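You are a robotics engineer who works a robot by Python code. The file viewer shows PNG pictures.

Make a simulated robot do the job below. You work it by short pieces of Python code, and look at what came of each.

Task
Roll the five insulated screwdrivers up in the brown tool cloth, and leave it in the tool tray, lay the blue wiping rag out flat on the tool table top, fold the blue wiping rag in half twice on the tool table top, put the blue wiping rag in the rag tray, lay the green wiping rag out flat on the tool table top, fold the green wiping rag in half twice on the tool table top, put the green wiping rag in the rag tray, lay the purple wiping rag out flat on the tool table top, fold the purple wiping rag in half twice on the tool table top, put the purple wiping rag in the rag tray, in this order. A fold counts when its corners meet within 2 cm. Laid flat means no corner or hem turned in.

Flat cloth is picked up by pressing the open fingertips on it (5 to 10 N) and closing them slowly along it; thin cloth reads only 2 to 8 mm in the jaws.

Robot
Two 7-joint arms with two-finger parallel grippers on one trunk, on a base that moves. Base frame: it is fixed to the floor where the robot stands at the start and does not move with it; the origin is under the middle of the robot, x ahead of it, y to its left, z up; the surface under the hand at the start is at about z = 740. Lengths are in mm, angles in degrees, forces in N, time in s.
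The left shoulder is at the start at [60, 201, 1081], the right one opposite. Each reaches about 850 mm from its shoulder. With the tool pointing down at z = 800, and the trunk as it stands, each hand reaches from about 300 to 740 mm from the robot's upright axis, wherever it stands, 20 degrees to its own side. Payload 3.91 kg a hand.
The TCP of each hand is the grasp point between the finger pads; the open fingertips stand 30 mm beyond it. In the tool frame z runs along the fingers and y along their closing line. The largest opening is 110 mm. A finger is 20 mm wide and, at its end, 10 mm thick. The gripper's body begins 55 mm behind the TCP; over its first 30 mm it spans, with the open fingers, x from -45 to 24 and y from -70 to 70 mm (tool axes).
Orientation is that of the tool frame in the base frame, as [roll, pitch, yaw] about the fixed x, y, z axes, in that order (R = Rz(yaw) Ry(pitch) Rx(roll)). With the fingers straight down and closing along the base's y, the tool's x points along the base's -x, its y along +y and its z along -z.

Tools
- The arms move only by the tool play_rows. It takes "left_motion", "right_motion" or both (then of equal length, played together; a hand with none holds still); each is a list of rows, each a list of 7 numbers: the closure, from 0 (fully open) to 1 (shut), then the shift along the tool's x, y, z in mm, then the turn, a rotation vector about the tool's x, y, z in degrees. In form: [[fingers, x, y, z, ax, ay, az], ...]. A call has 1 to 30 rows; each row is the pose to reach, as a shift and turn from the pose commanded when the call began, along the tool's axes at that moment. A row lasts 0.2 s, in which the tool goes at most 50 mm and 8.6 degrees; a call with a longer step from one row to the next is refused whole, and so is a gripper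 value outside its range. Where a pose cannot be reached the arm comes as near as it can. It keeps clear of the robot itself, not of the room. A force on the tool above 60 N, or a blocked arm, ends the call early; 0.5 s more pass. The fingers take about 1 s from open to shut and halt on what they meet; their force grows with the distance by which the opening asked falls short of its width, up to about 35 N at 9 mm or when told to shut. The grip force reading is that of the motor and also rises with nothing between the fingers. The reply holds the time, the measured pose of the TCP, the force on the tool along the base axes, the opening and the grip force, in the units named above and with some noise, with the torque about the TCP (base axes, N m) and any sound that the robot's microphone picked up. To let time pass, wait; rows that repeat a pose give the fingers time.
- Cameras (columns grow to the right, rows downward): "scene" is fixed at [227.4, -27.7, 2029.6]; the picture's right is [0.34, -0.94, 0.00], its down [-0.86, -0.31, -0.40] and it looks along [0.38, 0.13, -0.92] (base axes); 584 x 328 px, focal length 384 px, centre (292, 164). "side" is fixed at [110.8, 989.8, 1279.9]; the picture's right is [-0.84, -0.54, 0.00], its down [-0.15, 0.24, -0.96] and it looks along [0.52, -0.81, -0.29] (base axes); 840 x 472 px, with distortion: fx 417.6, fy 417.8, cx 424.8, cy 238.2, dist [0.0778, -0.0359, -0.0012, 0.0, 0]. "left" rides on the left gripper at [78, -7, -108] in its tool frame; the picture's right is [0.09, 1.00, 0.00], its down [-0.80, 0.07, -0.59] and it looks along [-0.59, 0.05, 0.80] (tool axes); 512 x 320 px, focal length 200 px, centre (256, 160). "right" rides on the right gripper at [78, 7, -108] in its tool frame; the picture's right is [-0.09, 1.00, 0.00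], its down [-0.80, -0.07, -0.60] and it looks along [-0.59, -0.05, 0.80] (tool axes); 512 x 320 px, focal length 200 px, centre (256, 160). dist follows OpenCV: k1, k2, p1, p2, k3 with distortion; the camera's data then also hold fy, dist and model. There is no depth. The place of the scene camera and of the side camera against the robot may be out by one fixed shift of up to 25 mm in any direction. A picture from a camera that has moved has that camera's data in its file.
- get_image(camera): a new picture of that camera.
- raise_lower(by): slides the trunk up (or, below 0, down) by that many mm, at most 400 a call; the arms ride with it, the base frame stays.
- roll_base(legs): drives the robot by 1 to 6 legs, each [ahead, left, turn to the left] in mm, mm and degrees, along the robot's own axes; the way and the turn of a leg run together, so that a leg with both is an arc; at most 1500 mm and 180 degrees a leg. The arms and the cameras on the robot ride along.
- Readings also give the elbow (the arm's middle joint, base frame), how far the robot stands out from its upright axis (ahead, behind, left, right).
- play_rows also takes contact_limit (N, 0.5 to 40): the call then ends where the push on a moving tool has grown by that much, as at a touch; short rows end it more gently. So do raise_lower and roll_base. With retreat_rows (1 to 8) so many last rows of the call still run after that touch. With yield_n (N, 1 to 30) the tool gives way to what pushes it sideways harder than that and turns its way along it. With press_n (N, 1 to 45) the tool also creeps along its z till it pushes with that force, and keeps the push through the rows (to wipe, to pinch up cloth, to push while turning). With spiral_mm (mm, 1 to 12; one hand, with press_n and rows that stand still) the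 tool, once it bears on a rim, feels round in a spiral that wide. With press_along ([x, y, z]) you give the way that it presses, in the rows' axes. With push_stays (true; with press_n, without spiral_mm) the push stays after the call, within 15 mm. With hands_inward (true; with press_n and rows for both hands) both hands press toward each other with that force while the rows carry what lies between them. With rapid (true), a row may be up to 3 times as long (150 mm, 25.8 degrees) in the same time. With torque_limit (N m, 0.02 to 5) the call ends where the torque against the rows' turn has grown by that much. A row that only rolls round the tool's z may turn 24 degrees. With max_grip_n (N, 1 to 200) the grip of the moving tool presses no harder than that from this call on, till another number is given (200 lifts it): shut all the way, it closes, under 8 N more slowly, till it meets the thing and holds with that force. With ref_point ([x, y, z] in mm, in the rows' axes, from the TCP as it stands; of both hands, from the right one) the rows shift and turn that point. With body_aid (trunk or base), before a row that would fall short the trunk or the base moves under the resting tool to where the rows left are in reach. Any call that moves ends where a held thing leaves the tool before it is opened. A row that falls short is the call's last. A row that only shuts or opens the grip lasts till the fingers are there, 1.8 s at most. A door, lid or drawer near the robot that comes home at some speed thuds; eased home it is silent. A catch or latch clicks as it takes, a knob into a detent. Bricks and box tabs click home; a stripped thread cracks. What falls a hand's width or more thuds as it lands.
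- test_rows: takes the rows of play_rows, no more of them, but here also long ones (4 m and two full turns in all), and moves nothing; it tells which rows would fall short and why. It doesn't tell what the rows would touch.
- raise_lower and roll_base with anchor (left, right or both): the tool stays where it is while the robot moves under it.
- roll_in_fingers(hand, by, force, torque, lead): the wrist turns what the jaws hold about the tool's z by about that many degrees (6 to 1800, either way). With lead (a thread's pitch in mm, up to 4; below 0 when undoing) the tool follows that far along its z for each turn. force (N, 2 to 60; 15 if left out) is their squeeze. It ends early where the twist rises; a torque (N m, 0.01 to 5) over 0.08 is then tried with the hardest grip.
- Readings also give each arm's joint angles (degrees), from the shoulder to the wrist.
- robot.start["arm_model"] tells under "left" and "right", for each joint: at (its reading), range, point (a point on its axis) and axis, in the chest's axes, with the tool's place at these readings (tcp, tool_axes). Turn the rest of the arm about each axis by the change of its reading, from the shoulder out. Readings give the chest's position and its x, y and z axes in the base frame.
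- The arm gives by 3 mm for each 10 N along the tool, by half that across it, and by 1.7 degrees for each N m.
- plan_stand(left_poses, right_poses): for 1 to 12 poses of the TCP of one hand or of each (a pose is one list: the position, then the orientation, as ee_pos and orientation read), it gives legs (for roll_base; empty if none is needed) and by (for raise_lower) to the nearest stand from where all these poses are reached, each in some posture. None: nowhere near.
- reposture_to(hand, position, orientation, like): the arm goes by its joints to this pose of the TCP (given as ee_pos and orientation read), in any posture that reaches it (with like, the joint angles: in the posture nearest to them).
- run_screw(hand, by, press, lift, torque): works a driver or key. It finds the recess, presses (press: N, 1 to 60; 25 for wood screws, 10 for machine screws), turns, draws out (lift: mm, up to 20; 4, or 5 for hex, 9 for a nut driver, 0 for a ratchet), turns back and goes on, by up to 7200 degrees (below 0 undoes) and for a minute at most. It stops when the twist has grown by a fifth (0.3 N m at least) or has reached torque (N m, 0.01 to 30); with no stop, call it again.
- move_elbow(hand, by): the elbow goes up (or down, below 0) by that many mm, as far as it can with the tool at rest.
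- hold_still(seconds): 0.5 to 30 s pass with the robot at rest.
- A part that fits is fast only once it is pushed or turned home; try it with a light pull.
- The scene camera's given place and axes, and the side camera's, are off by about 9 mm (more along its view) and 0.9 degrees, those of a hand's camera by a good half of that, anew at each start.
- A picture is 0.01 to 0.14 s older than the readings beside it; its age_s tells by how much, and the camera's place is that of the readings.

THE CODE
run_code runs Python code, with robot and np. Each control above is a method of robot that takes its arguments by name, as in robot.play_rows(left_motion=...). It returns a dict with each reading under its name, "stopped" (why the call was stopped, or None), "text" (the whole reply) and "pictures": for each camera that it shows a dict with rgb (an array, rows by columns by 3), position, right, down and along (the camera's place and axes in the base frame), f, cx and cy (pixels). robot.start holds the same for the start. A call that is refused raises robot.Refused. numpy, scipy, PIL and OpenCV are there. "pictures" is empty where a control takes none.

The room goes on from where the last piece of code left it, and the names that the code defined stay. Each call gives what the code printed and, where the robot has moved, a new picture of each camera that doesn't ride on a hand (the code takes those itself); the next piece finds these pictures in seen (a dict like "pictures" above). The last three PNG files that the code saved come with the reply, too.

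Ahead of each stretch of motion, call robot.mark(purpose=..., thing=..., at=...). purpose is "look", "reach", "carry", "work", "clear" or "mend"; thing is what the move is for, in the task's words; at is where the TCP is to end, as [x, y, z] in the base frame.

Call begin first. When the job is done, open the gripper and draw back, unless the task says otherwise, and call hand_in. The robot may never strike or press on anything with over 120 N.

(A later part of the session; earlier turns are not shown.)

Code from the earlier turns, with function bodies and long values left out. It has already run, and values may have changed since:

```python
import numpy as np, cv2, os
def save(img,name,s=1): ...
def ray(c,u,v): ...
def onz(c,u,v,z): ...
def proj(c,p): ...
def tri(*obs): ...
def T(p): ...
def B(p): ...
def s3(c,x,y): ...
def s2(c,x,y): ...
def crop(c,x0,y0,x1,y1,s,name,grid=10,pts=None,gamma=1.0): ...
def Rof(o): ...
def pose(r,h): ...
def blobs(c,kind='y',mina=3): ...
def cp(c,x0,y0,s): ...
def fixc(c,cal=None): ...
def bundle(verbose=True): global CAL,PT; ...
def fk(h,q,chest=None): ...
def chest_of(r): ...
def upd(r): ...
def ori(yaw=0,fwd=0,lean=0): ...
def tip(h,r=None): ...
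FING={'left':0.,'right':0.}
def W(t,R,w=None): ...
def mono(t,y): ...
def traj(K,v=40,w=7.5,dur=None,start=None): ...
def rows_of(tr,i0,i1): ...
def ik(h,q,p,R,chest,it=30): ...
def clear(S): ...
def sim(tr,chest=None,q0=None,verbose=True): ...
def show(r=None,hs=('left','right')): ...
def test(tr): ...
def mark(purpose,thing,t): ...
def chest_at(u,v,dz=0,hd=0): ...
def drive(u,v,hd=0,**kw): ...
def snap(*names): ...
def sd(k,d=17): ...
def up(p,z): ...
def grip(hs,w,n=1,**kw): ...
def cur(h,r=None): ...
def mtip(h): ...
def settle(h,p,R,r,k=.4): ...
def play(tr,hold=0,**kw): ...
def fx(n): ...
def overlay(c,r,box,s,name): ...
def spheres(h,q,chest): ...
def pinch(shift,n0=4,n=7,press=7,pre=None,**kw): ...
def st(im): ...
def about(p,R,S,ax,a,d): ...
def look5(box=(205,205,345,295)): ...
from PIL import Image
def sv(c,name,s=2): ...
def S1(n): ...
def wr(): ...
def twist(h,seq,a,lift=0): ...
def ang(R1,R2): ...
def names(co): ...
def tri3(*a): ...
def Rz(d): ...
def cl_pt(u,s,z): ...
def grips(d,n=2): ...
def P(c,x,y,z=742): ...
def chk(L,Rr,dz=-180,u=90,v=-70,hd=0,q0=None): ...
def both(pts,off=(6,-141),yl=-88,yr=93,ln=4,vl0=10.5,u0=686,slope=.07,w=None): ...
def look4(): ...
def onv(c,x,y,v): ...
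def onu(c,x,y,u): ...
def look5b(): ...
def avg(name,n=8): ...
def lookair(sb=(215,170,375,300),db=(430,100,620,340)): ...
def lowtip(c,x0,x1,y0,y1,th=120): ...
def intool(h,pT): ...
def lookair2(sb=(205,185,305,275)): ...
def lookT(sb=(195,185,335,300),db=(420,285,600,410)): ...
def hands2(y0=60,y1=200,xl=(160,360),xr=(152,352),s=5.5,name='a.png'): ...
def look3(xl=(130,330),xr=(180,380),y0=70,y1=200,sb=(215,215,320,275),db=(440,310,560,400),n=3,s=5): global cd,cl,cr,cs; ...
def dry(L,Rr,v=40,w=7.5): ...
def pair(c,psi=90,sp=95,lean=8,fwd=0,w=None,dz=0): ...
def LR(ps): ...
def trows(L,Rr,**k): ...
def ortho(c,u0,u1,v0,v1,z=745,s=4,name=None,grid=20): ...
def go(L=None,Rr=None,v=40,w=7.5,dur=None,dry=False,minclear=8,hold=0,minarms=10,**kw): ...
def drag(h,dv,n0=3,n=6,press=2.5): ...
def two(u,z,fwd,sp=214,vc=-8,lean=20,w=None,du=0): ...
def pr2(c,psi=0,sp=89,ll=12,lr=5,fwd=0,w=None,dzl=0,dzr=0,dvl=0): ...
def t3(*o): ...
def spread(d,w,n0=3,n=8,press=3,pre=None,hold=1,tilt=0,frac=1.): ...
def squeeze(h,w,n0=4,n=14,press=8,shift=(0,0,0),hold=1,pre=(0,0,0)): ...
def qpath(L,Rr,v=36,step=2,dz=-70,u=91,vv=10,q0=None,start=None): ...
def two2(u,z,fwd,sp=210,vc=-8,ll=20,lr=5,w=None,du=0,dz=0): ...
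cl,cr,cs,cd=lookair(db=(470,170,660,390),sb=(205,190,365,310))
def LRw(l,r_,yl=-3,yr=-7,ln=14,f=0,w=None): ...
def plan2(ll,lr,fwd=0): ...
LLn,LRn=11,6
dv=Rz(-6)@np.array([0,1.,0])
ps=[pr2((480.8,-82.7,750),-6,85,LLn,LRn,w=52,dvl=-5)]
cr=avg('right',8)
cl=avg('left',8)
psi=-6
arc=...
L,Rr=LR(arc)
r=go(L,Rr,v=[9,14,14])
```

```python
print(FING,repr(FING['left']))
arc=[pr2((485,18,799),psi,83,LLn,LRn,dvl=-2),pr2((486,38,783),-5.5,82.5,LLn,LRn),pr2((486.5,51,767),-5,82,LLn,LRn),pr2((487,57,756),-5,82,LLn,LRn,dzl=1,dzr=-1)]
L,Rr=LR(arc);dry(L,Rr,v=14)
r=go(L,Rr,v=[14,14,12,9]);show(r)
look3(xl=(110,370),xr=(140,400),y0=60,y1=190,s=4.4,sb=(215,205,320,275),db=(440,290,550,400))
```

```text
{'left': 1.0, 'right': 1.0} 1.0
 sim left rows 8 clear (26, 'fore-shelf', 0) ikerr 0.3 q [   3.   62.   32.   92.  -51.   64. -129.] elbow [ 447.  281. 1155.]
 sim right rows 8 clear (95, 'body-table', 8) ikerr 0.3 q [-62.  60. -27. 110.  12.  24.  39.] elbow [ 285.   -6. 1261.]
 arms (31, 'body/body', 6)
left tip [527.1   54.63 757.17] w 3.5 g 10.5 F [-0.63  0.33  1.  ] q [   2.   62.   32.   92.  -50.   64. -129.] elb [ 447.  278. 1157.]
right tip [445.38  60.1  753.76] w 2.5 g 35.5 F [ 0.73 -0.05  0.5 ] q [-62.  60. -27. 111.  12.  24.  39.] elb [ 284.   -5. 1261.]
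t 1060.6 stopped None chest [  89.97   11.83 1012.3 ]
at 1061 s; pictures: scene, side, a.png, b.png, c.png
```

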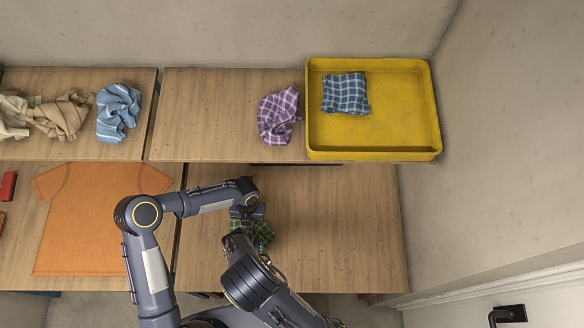

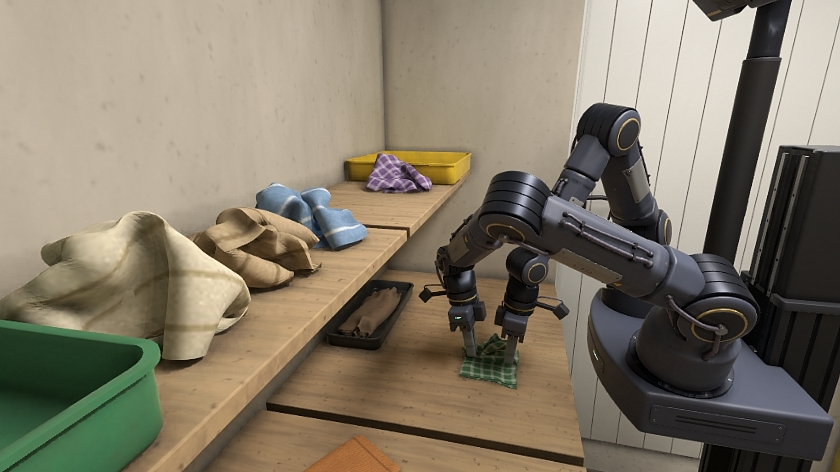

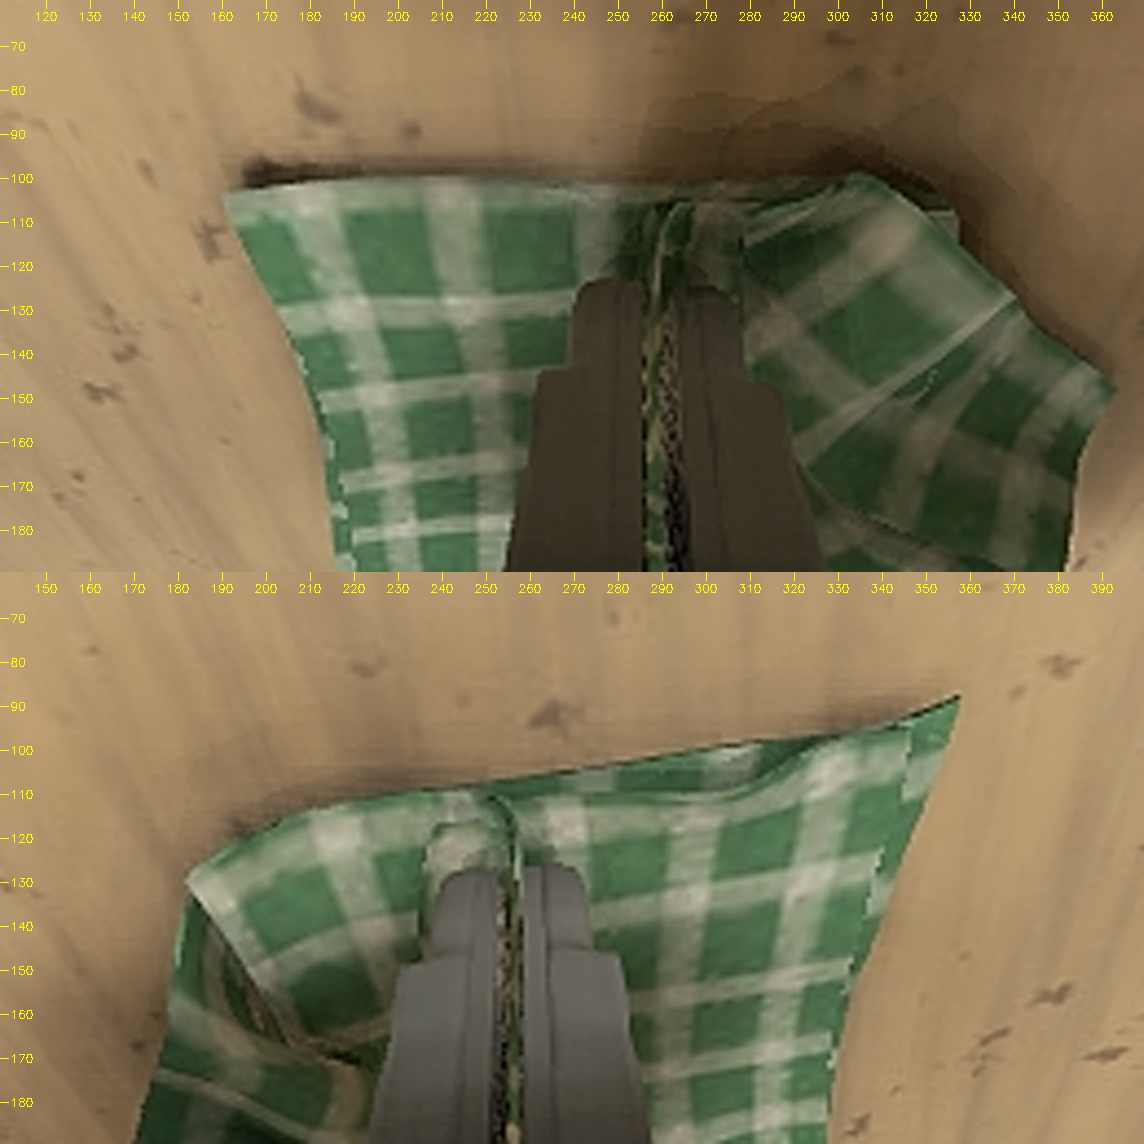

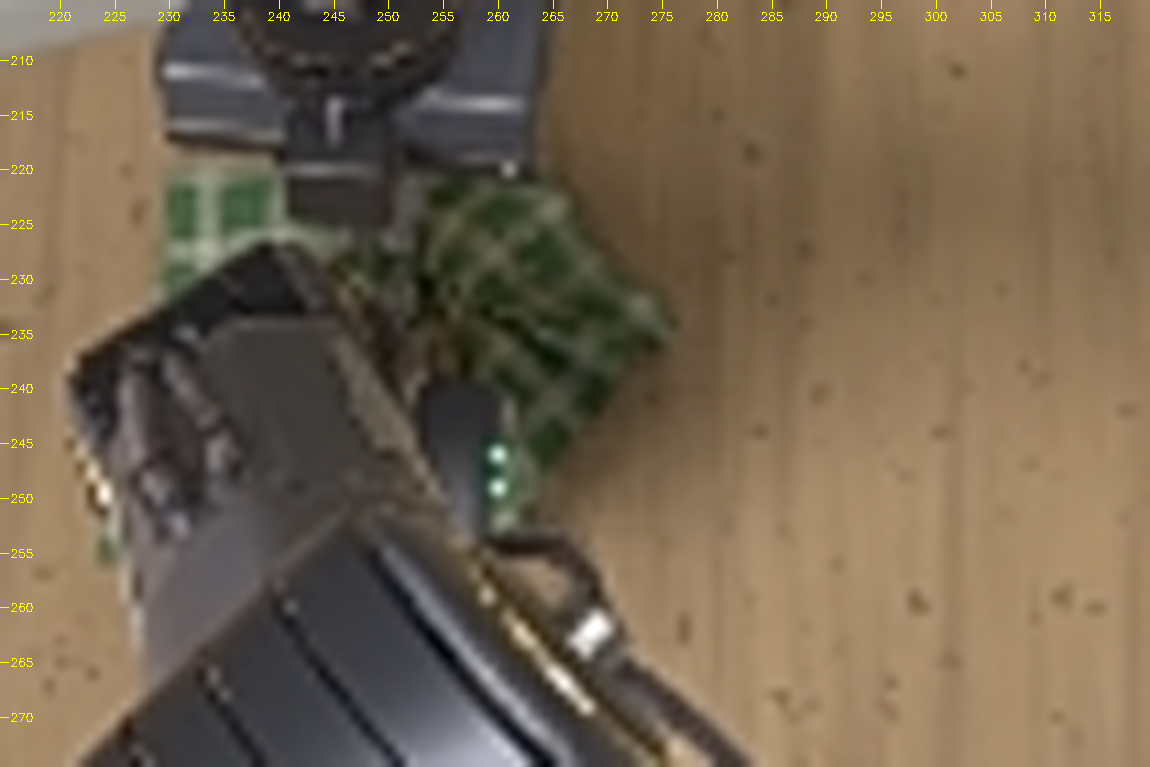

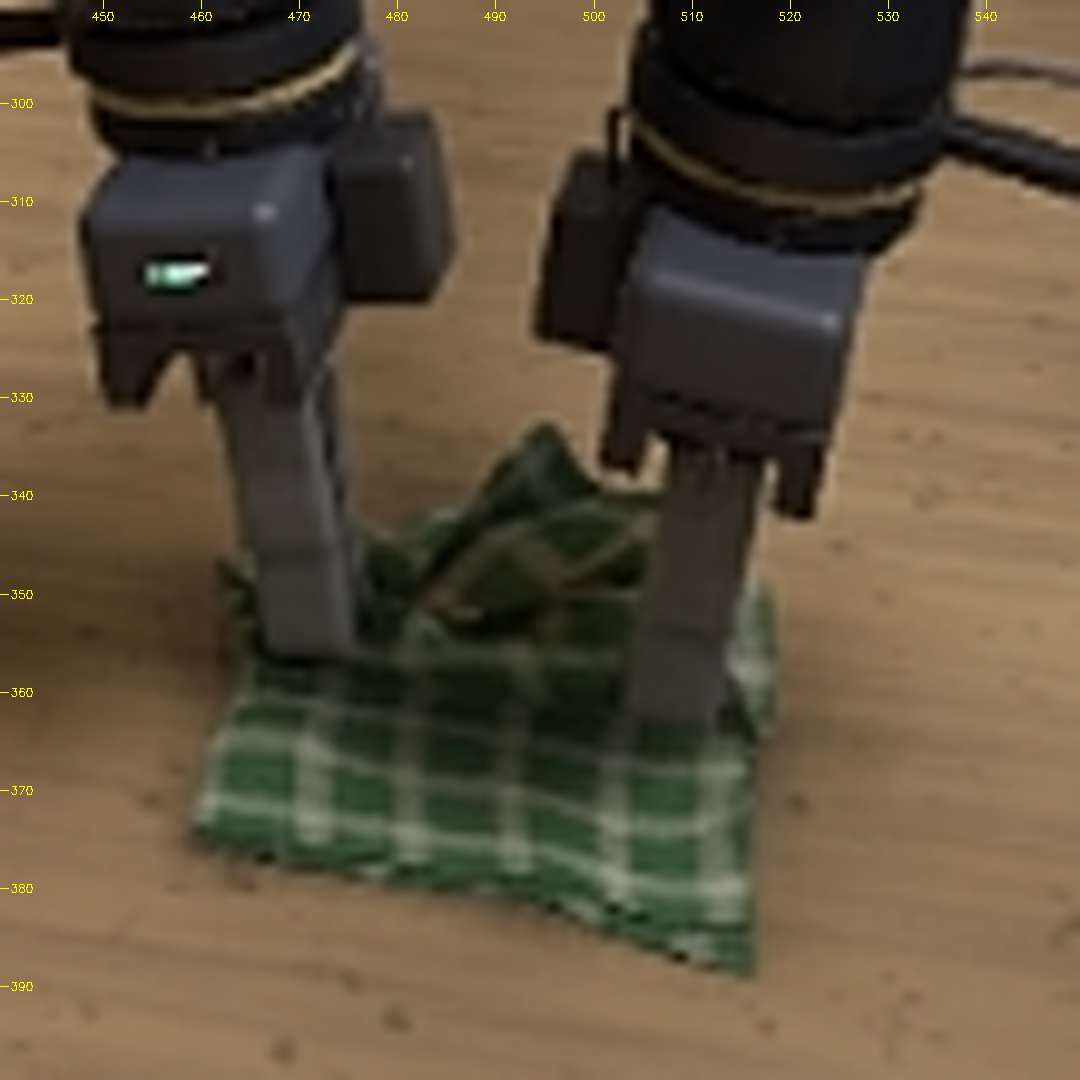

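```python
mark('work','green wiping rag',(487,35,820))
r=grips({'left':22,'right':22},n=2)
ps=[pr2((487,58,779),-5,82,LLn,LRn,w=22),pr2((486,38,792),-5,84,LLn,LRn,w=10)];L,Rr=LR(ps)
r=go(L,Rr,v=14);show(r)
look3(xl=(130,390),xr=(130,390),y0=60,y1=200,s=4.3,sb=(215,205,320,275),db=(440,310,550,400))
a=ortho(cl,400,580,-70,160,z=748,s=3.2);b=ortho(cr,400,580,-70,160,z=748,s=3.2)
Image.fromarray(np.vstack([a,b])).save('b.png')
```

```text
left tip [529.33  35.58 790.06] w 10.5 g 0.1 F [ 0.57  0.12 -0.2 ] q [  -0.   60.   34.   90.  -48.   68. -128.] elb [ 441.  270. 1167.]
right tip [443.83  41.9  790.05] w 10.5 g 0.1 F [ 0.04  0.41 -0.3 ] q [-64.  53. -30. 114.   9.  28.  38.] elb [ 270.  -34. 1288.]
t 1063.1 stopped None chest [  89.93   11.74 1012.3 ]
at 1063 s; pictures: scene, side, a.png, c.png, b.png
```

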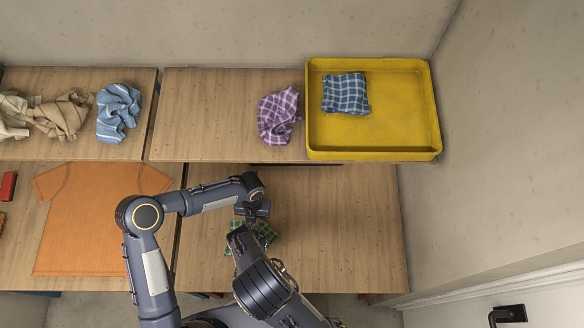

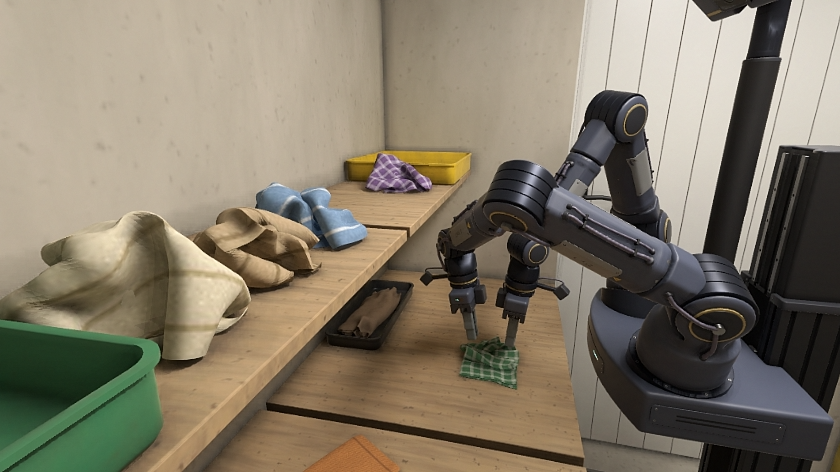

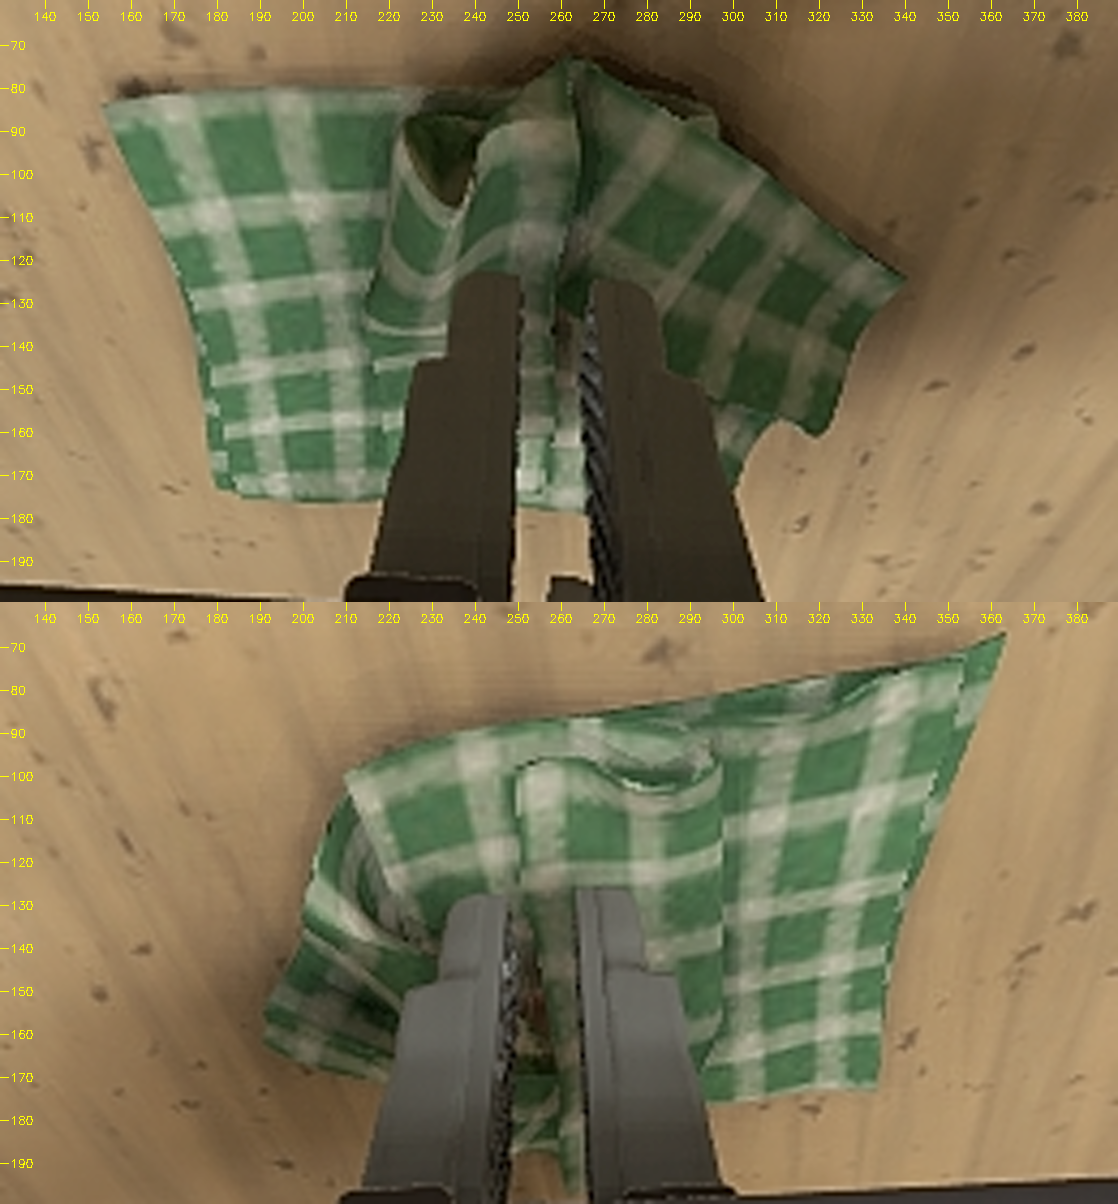

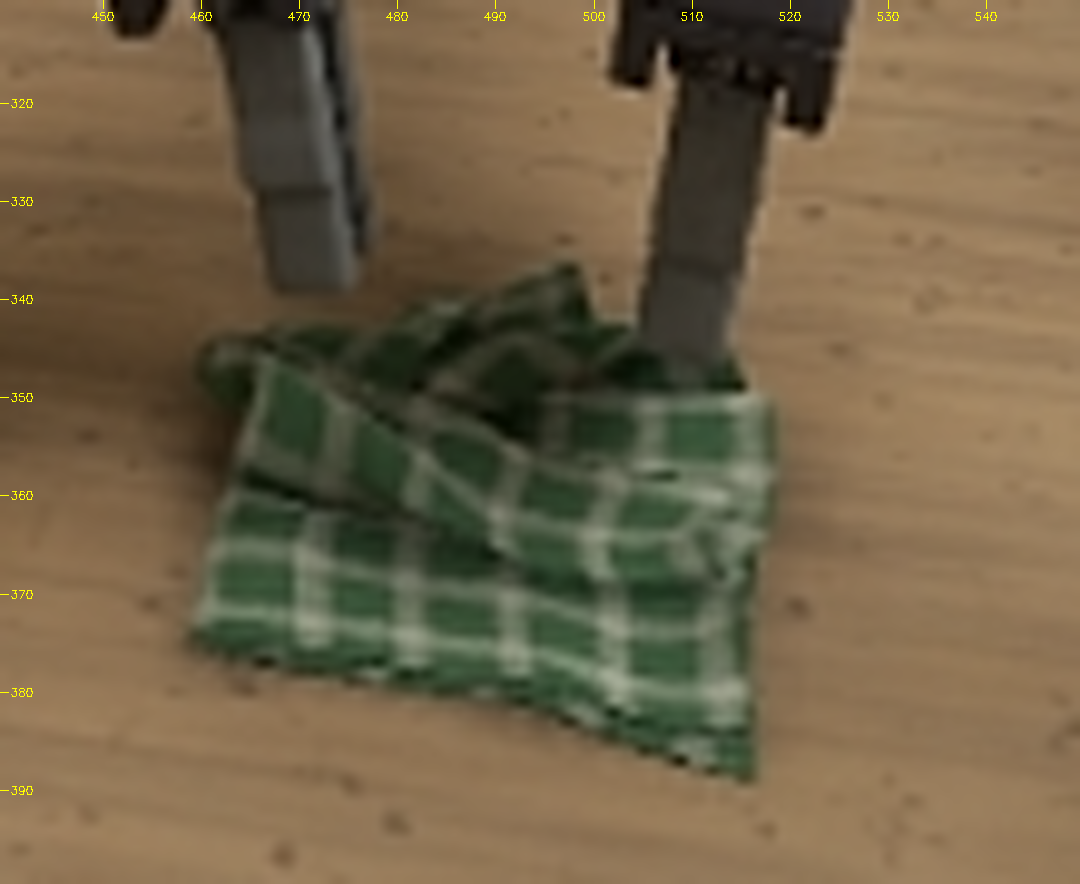

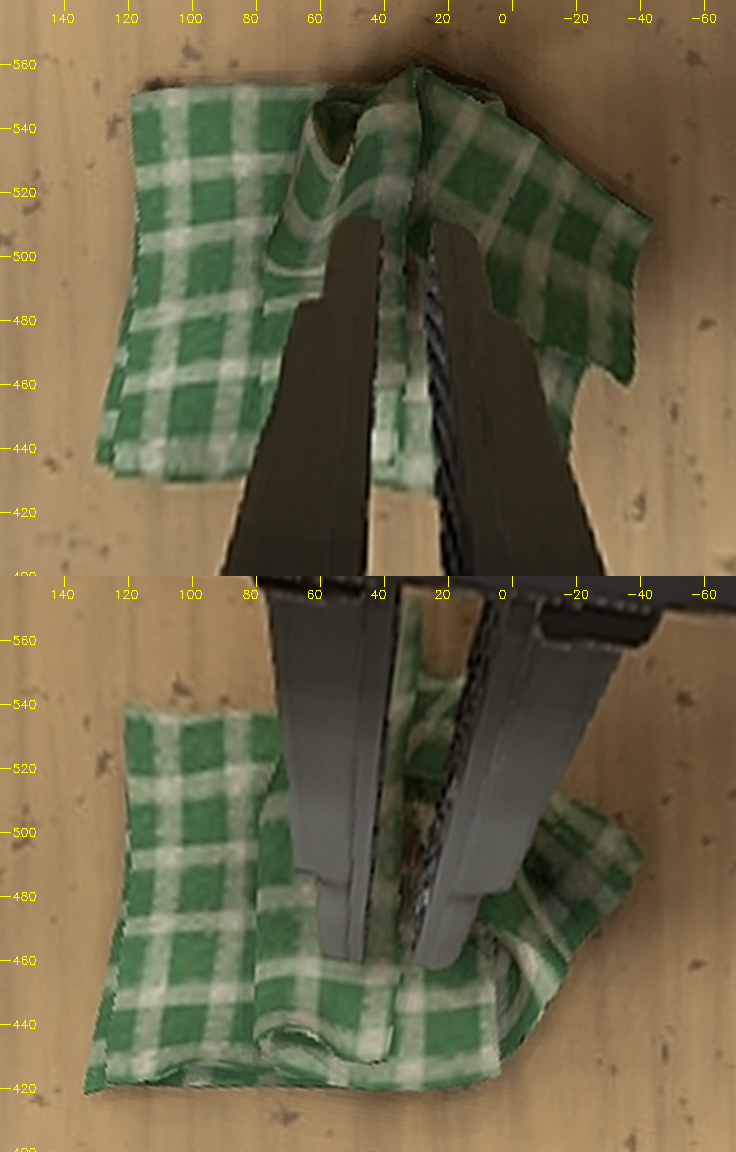

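```python
cl,cr,cs,cd=[avg(k,8) for k in('left','right','scene','side')]
print('D',t3((cl,340,125),(cd,497.5,336.5),(cr,191,158)),t3((cl,340,125),(cr,191,158)))
print('C',t3((cl,263,73),(cd,461,344.5)))
print('inner near corner',t3((cr,250,98),(cd,517.5,350)))
crop(cl,205,60,350,185,7.5,'a.png',gamma=.6);crop(cr,180,80,320,200,7.5,'b.png',gamma=.7);crop(cd,450,325,530,395,14,'c.png',gamma=.6,grid=5)
```

```text
D (array([488.9, -49.1, 741.1]), [13.1, 17.4, 7.6]) (array([499.6, -49.1, 732.8]), [1.8, 1.8])
C (array([559.6,  28.6, 759.2]), [4.7, 4.7])
inner near corner (array([421.4,  40.9, 772.3]), [3.6, 3.6])
at 1063 s; pictures: a.png, b.png, c.png
```

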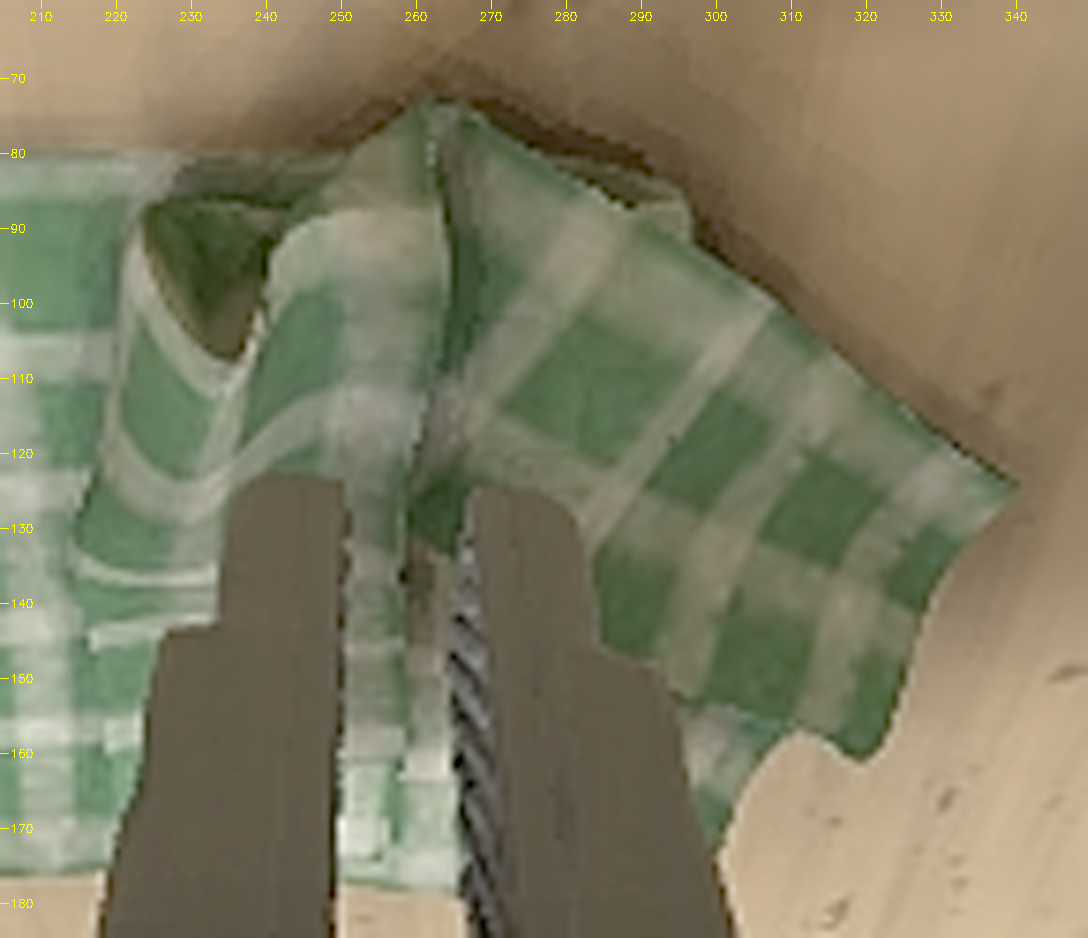

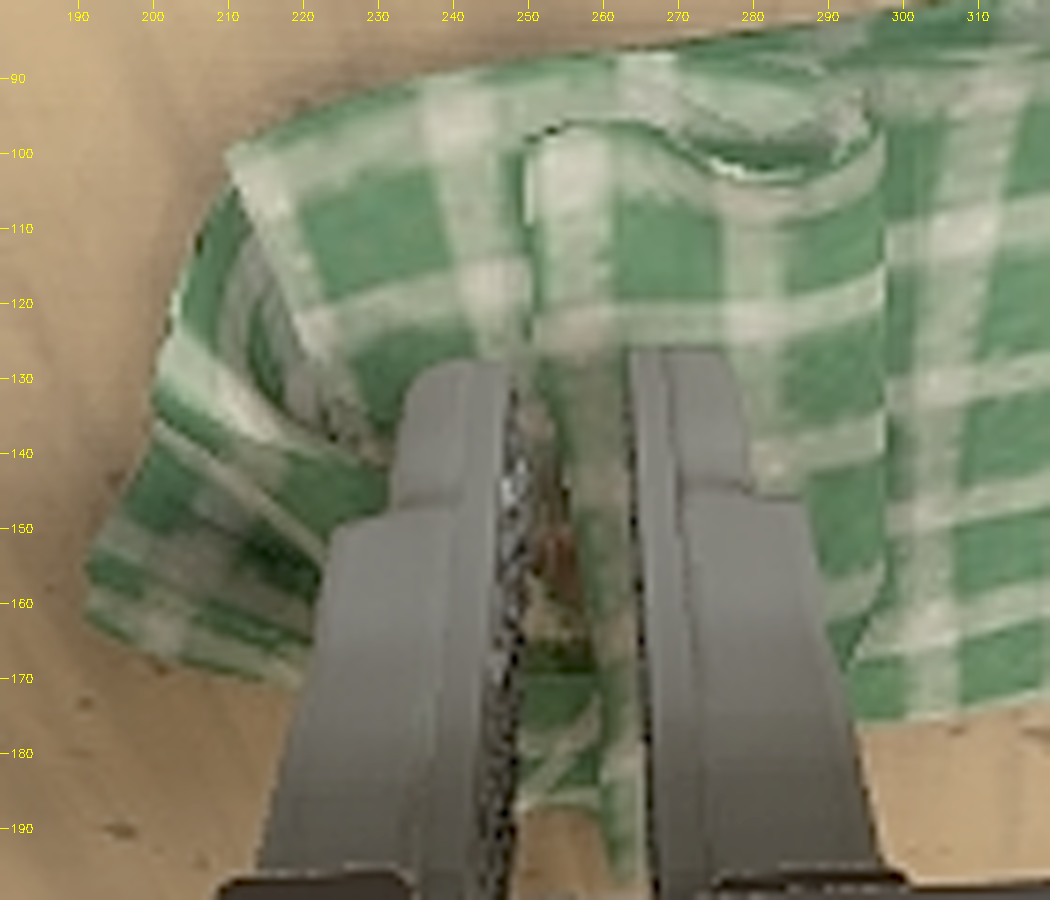

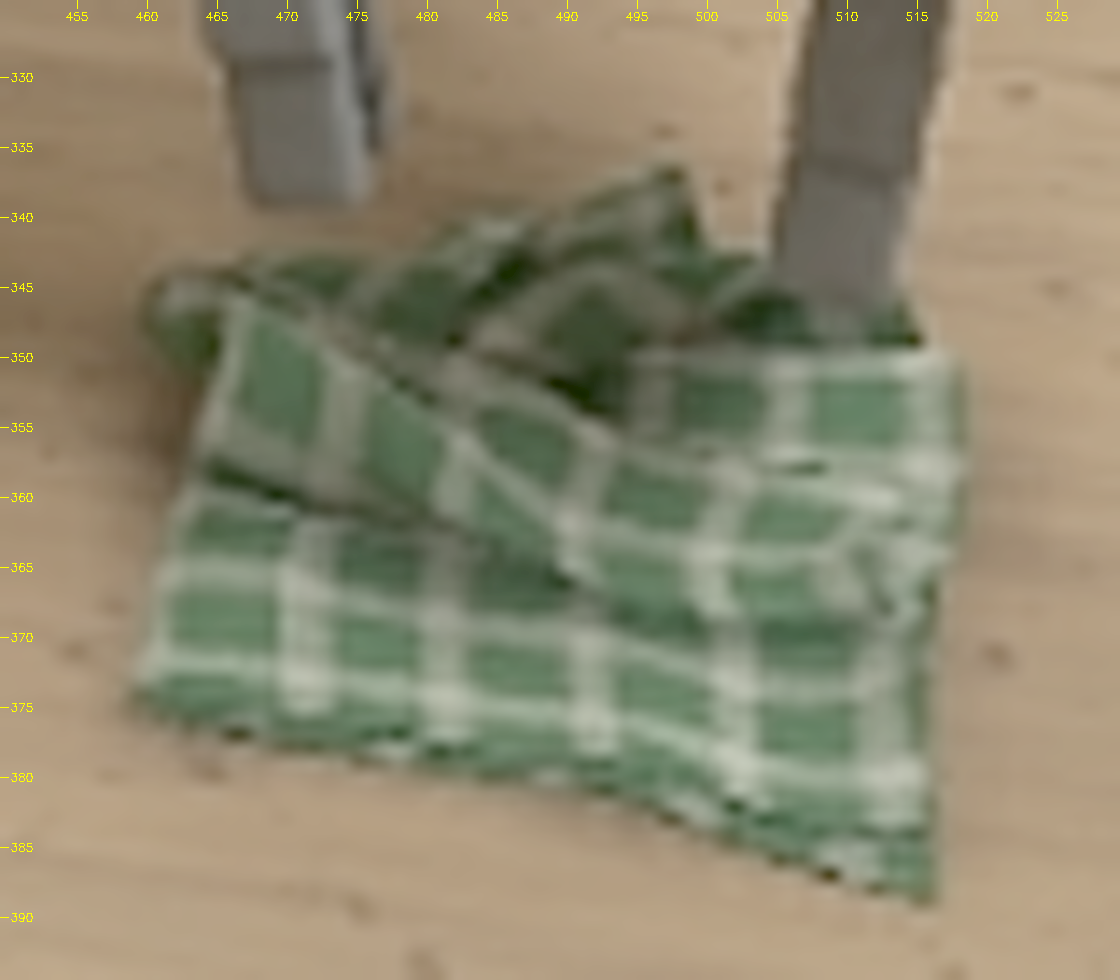

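```python
Rr0=pr2((487,0,0),-3,82,LLn,LRn)[1][1];Rl0=pr2((487,0,0),-5,82,LLn,LRn)[0][1]
L=[W((533,40,800),Rl0,30),W((535,46,806),Rl0,44),W((535,47,807),Rl0,44)]
Rr=[W((441,24,785),Rr0,0),W((440,21.5,768),Rr0,0),W((440,21.5,752),Rr0,0)]
dry(L,Rr,v=12)
mark('work','green wiping rag',(440,66,778))
r=go(L,Rr,v=[12,12,9]);show(r)
look3(xl=(170,370),xr=(170,370),y0=60,y1=190,s=5,sb=(215,205,320,275),db=(440,310,550,400))
```

```text
sim left rows 6 clear (20, 'fore-shelf', 5) ikerr 0.1 q [   1.   58.   35.   89.  -46.   70. -130.] elbow [ 434.  280. 1178.]
 sim right rows 6 clear (92, 'body-table', 6) ikerr 0.3 q [-58.  56. -27. 117.   9.  19.  34.] elbow [ 297.  -29. 1270.]
 arms (34, 'body/body', 0)
left tip [534.37  48.37 806.07] w 44.4 g 0.0 F [-0.32 -0.31  0.9 ] q [   1.   58.   35.   89.  -46.   70. -130.] elb [ 435.  278. 1178.]
right tip [440.52  21.37 750.96] w 0.0 g 23.9 F [-0.18  0.38 -0.1 ] q [-58.  57. -27. 117.   9.  19.  34.] elb [ 304.  -31. 1268.]
t 1064.5 stopped None chest [  90.03   11.71 1012.3 ]
at 1065 s; pictures: scene, side, a.png, b.png, c.png
```

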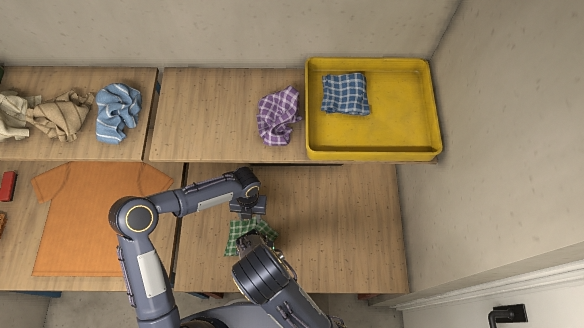

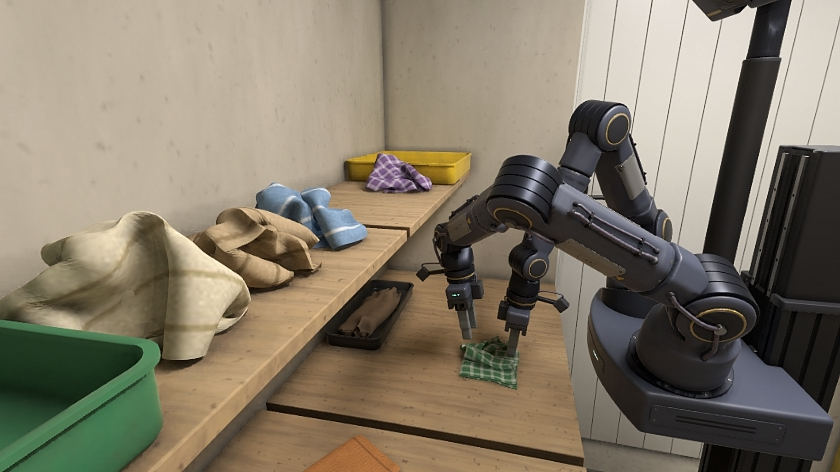

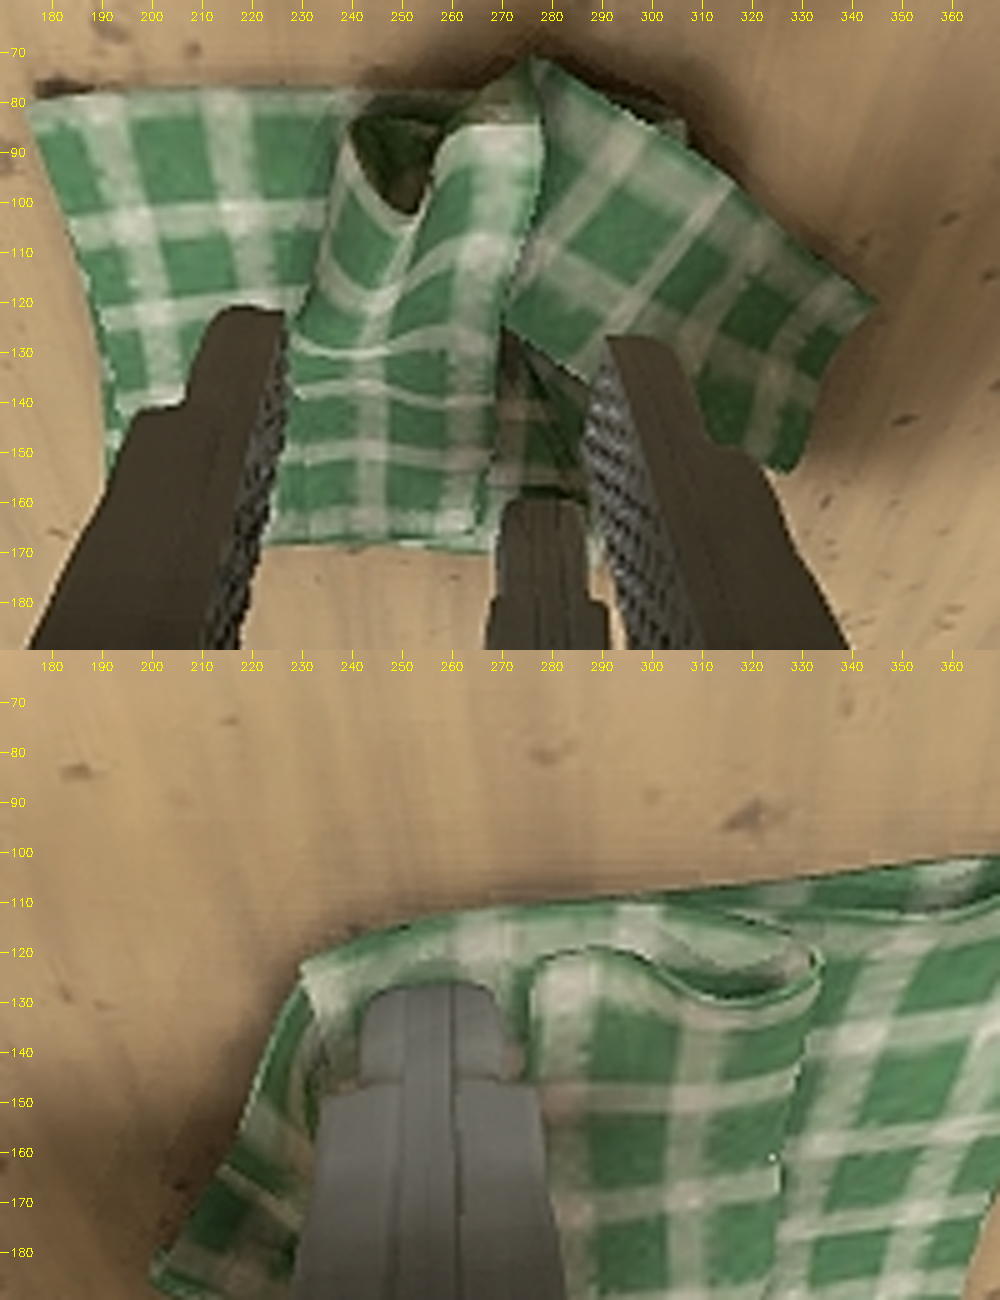

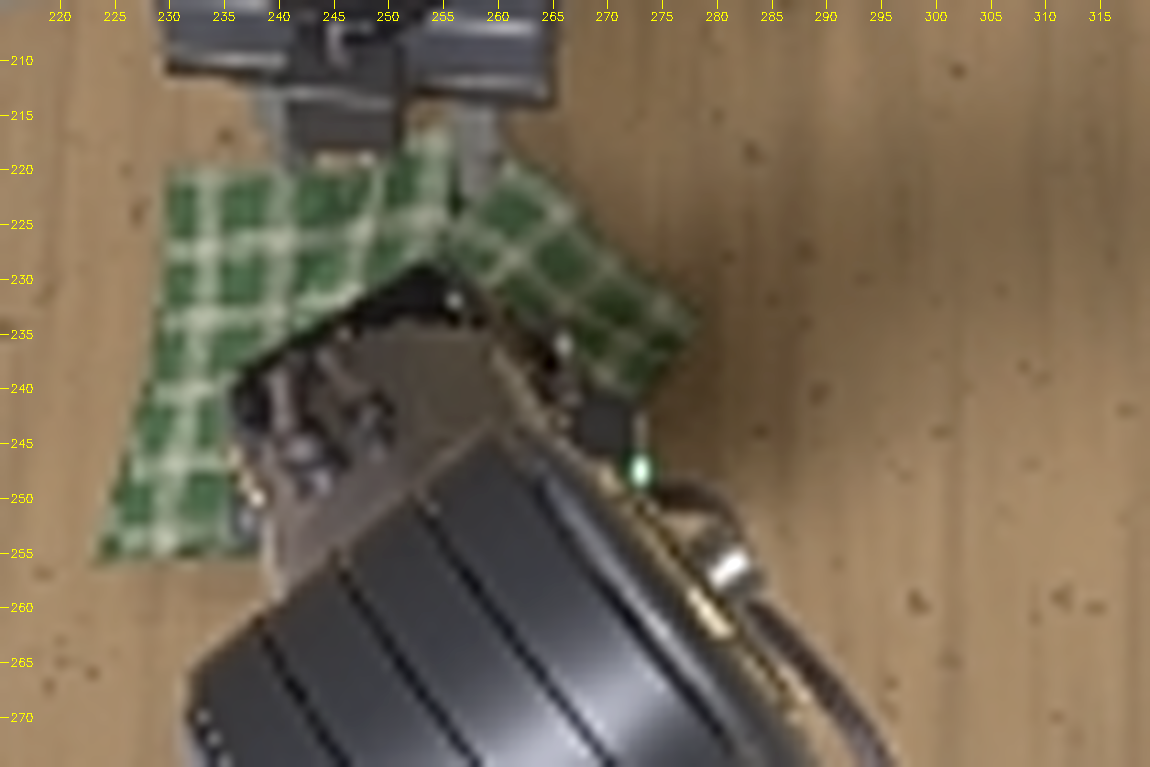

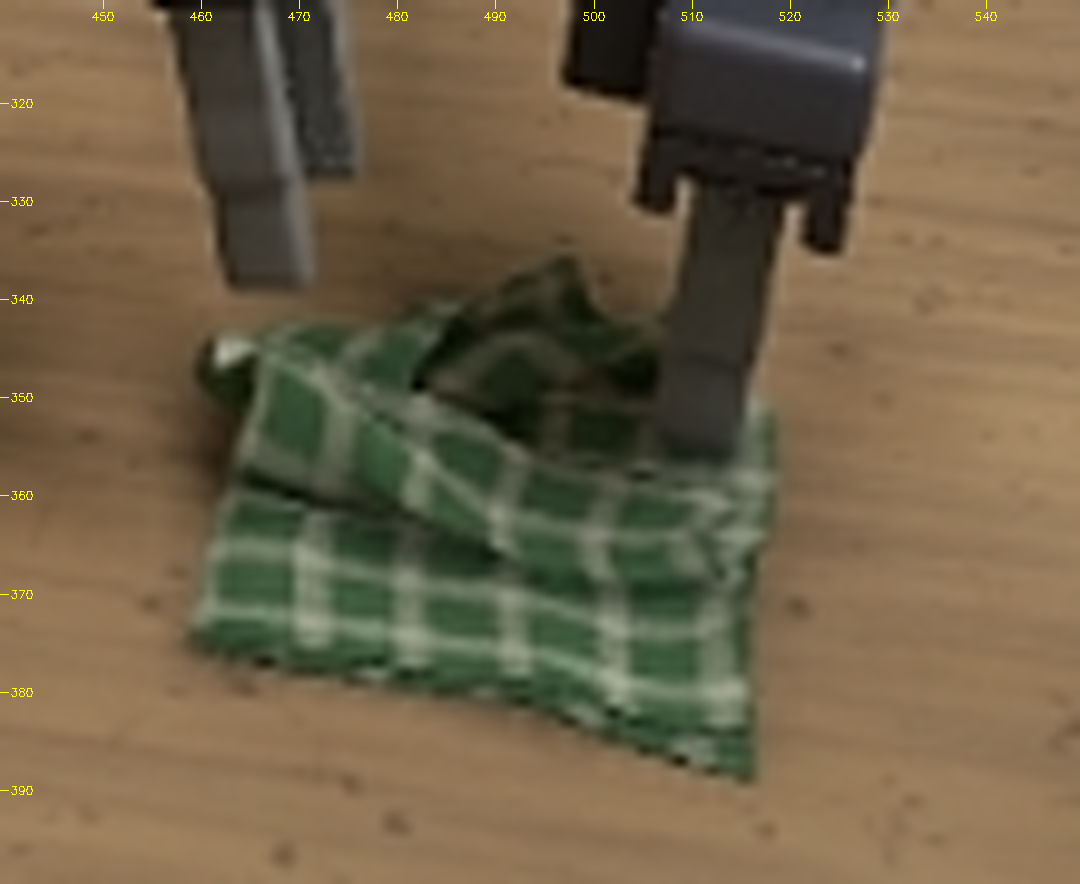

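```python
d_=Rz(-2)@np.array([0,1.,0])
r=spread({'right':d_},96,n0=4,n=9,press=4,tilt=2.);show(r)
look3(xl=(150,370),xr=(150,370),y0=60,y1=190,s=5,sb=(215,205,320,275),db=(440,310,550,400))
```

```text
left tip [534.02  48.6  806.57] w 44.4 g 0.2 F [ 0.43  0.91 -0.4 ] q [   1.   58.   35.   90.  -46.   70. -130.] elb [ 433.  279. 1180.]
right tip [441.59  70.   745.57] w 96.3 g 0.7 F [-0.36 -0.72  4.6 ] q [-61.  60. -25. 111.  11.  21.  37.] elb [ 291.   -9. 1256.]
t 1067.9 stopped None chest [  89.81   11.68 1012.3 ]
at 1068 s; pictures: scene, side, a.png, b.png, c.png
```

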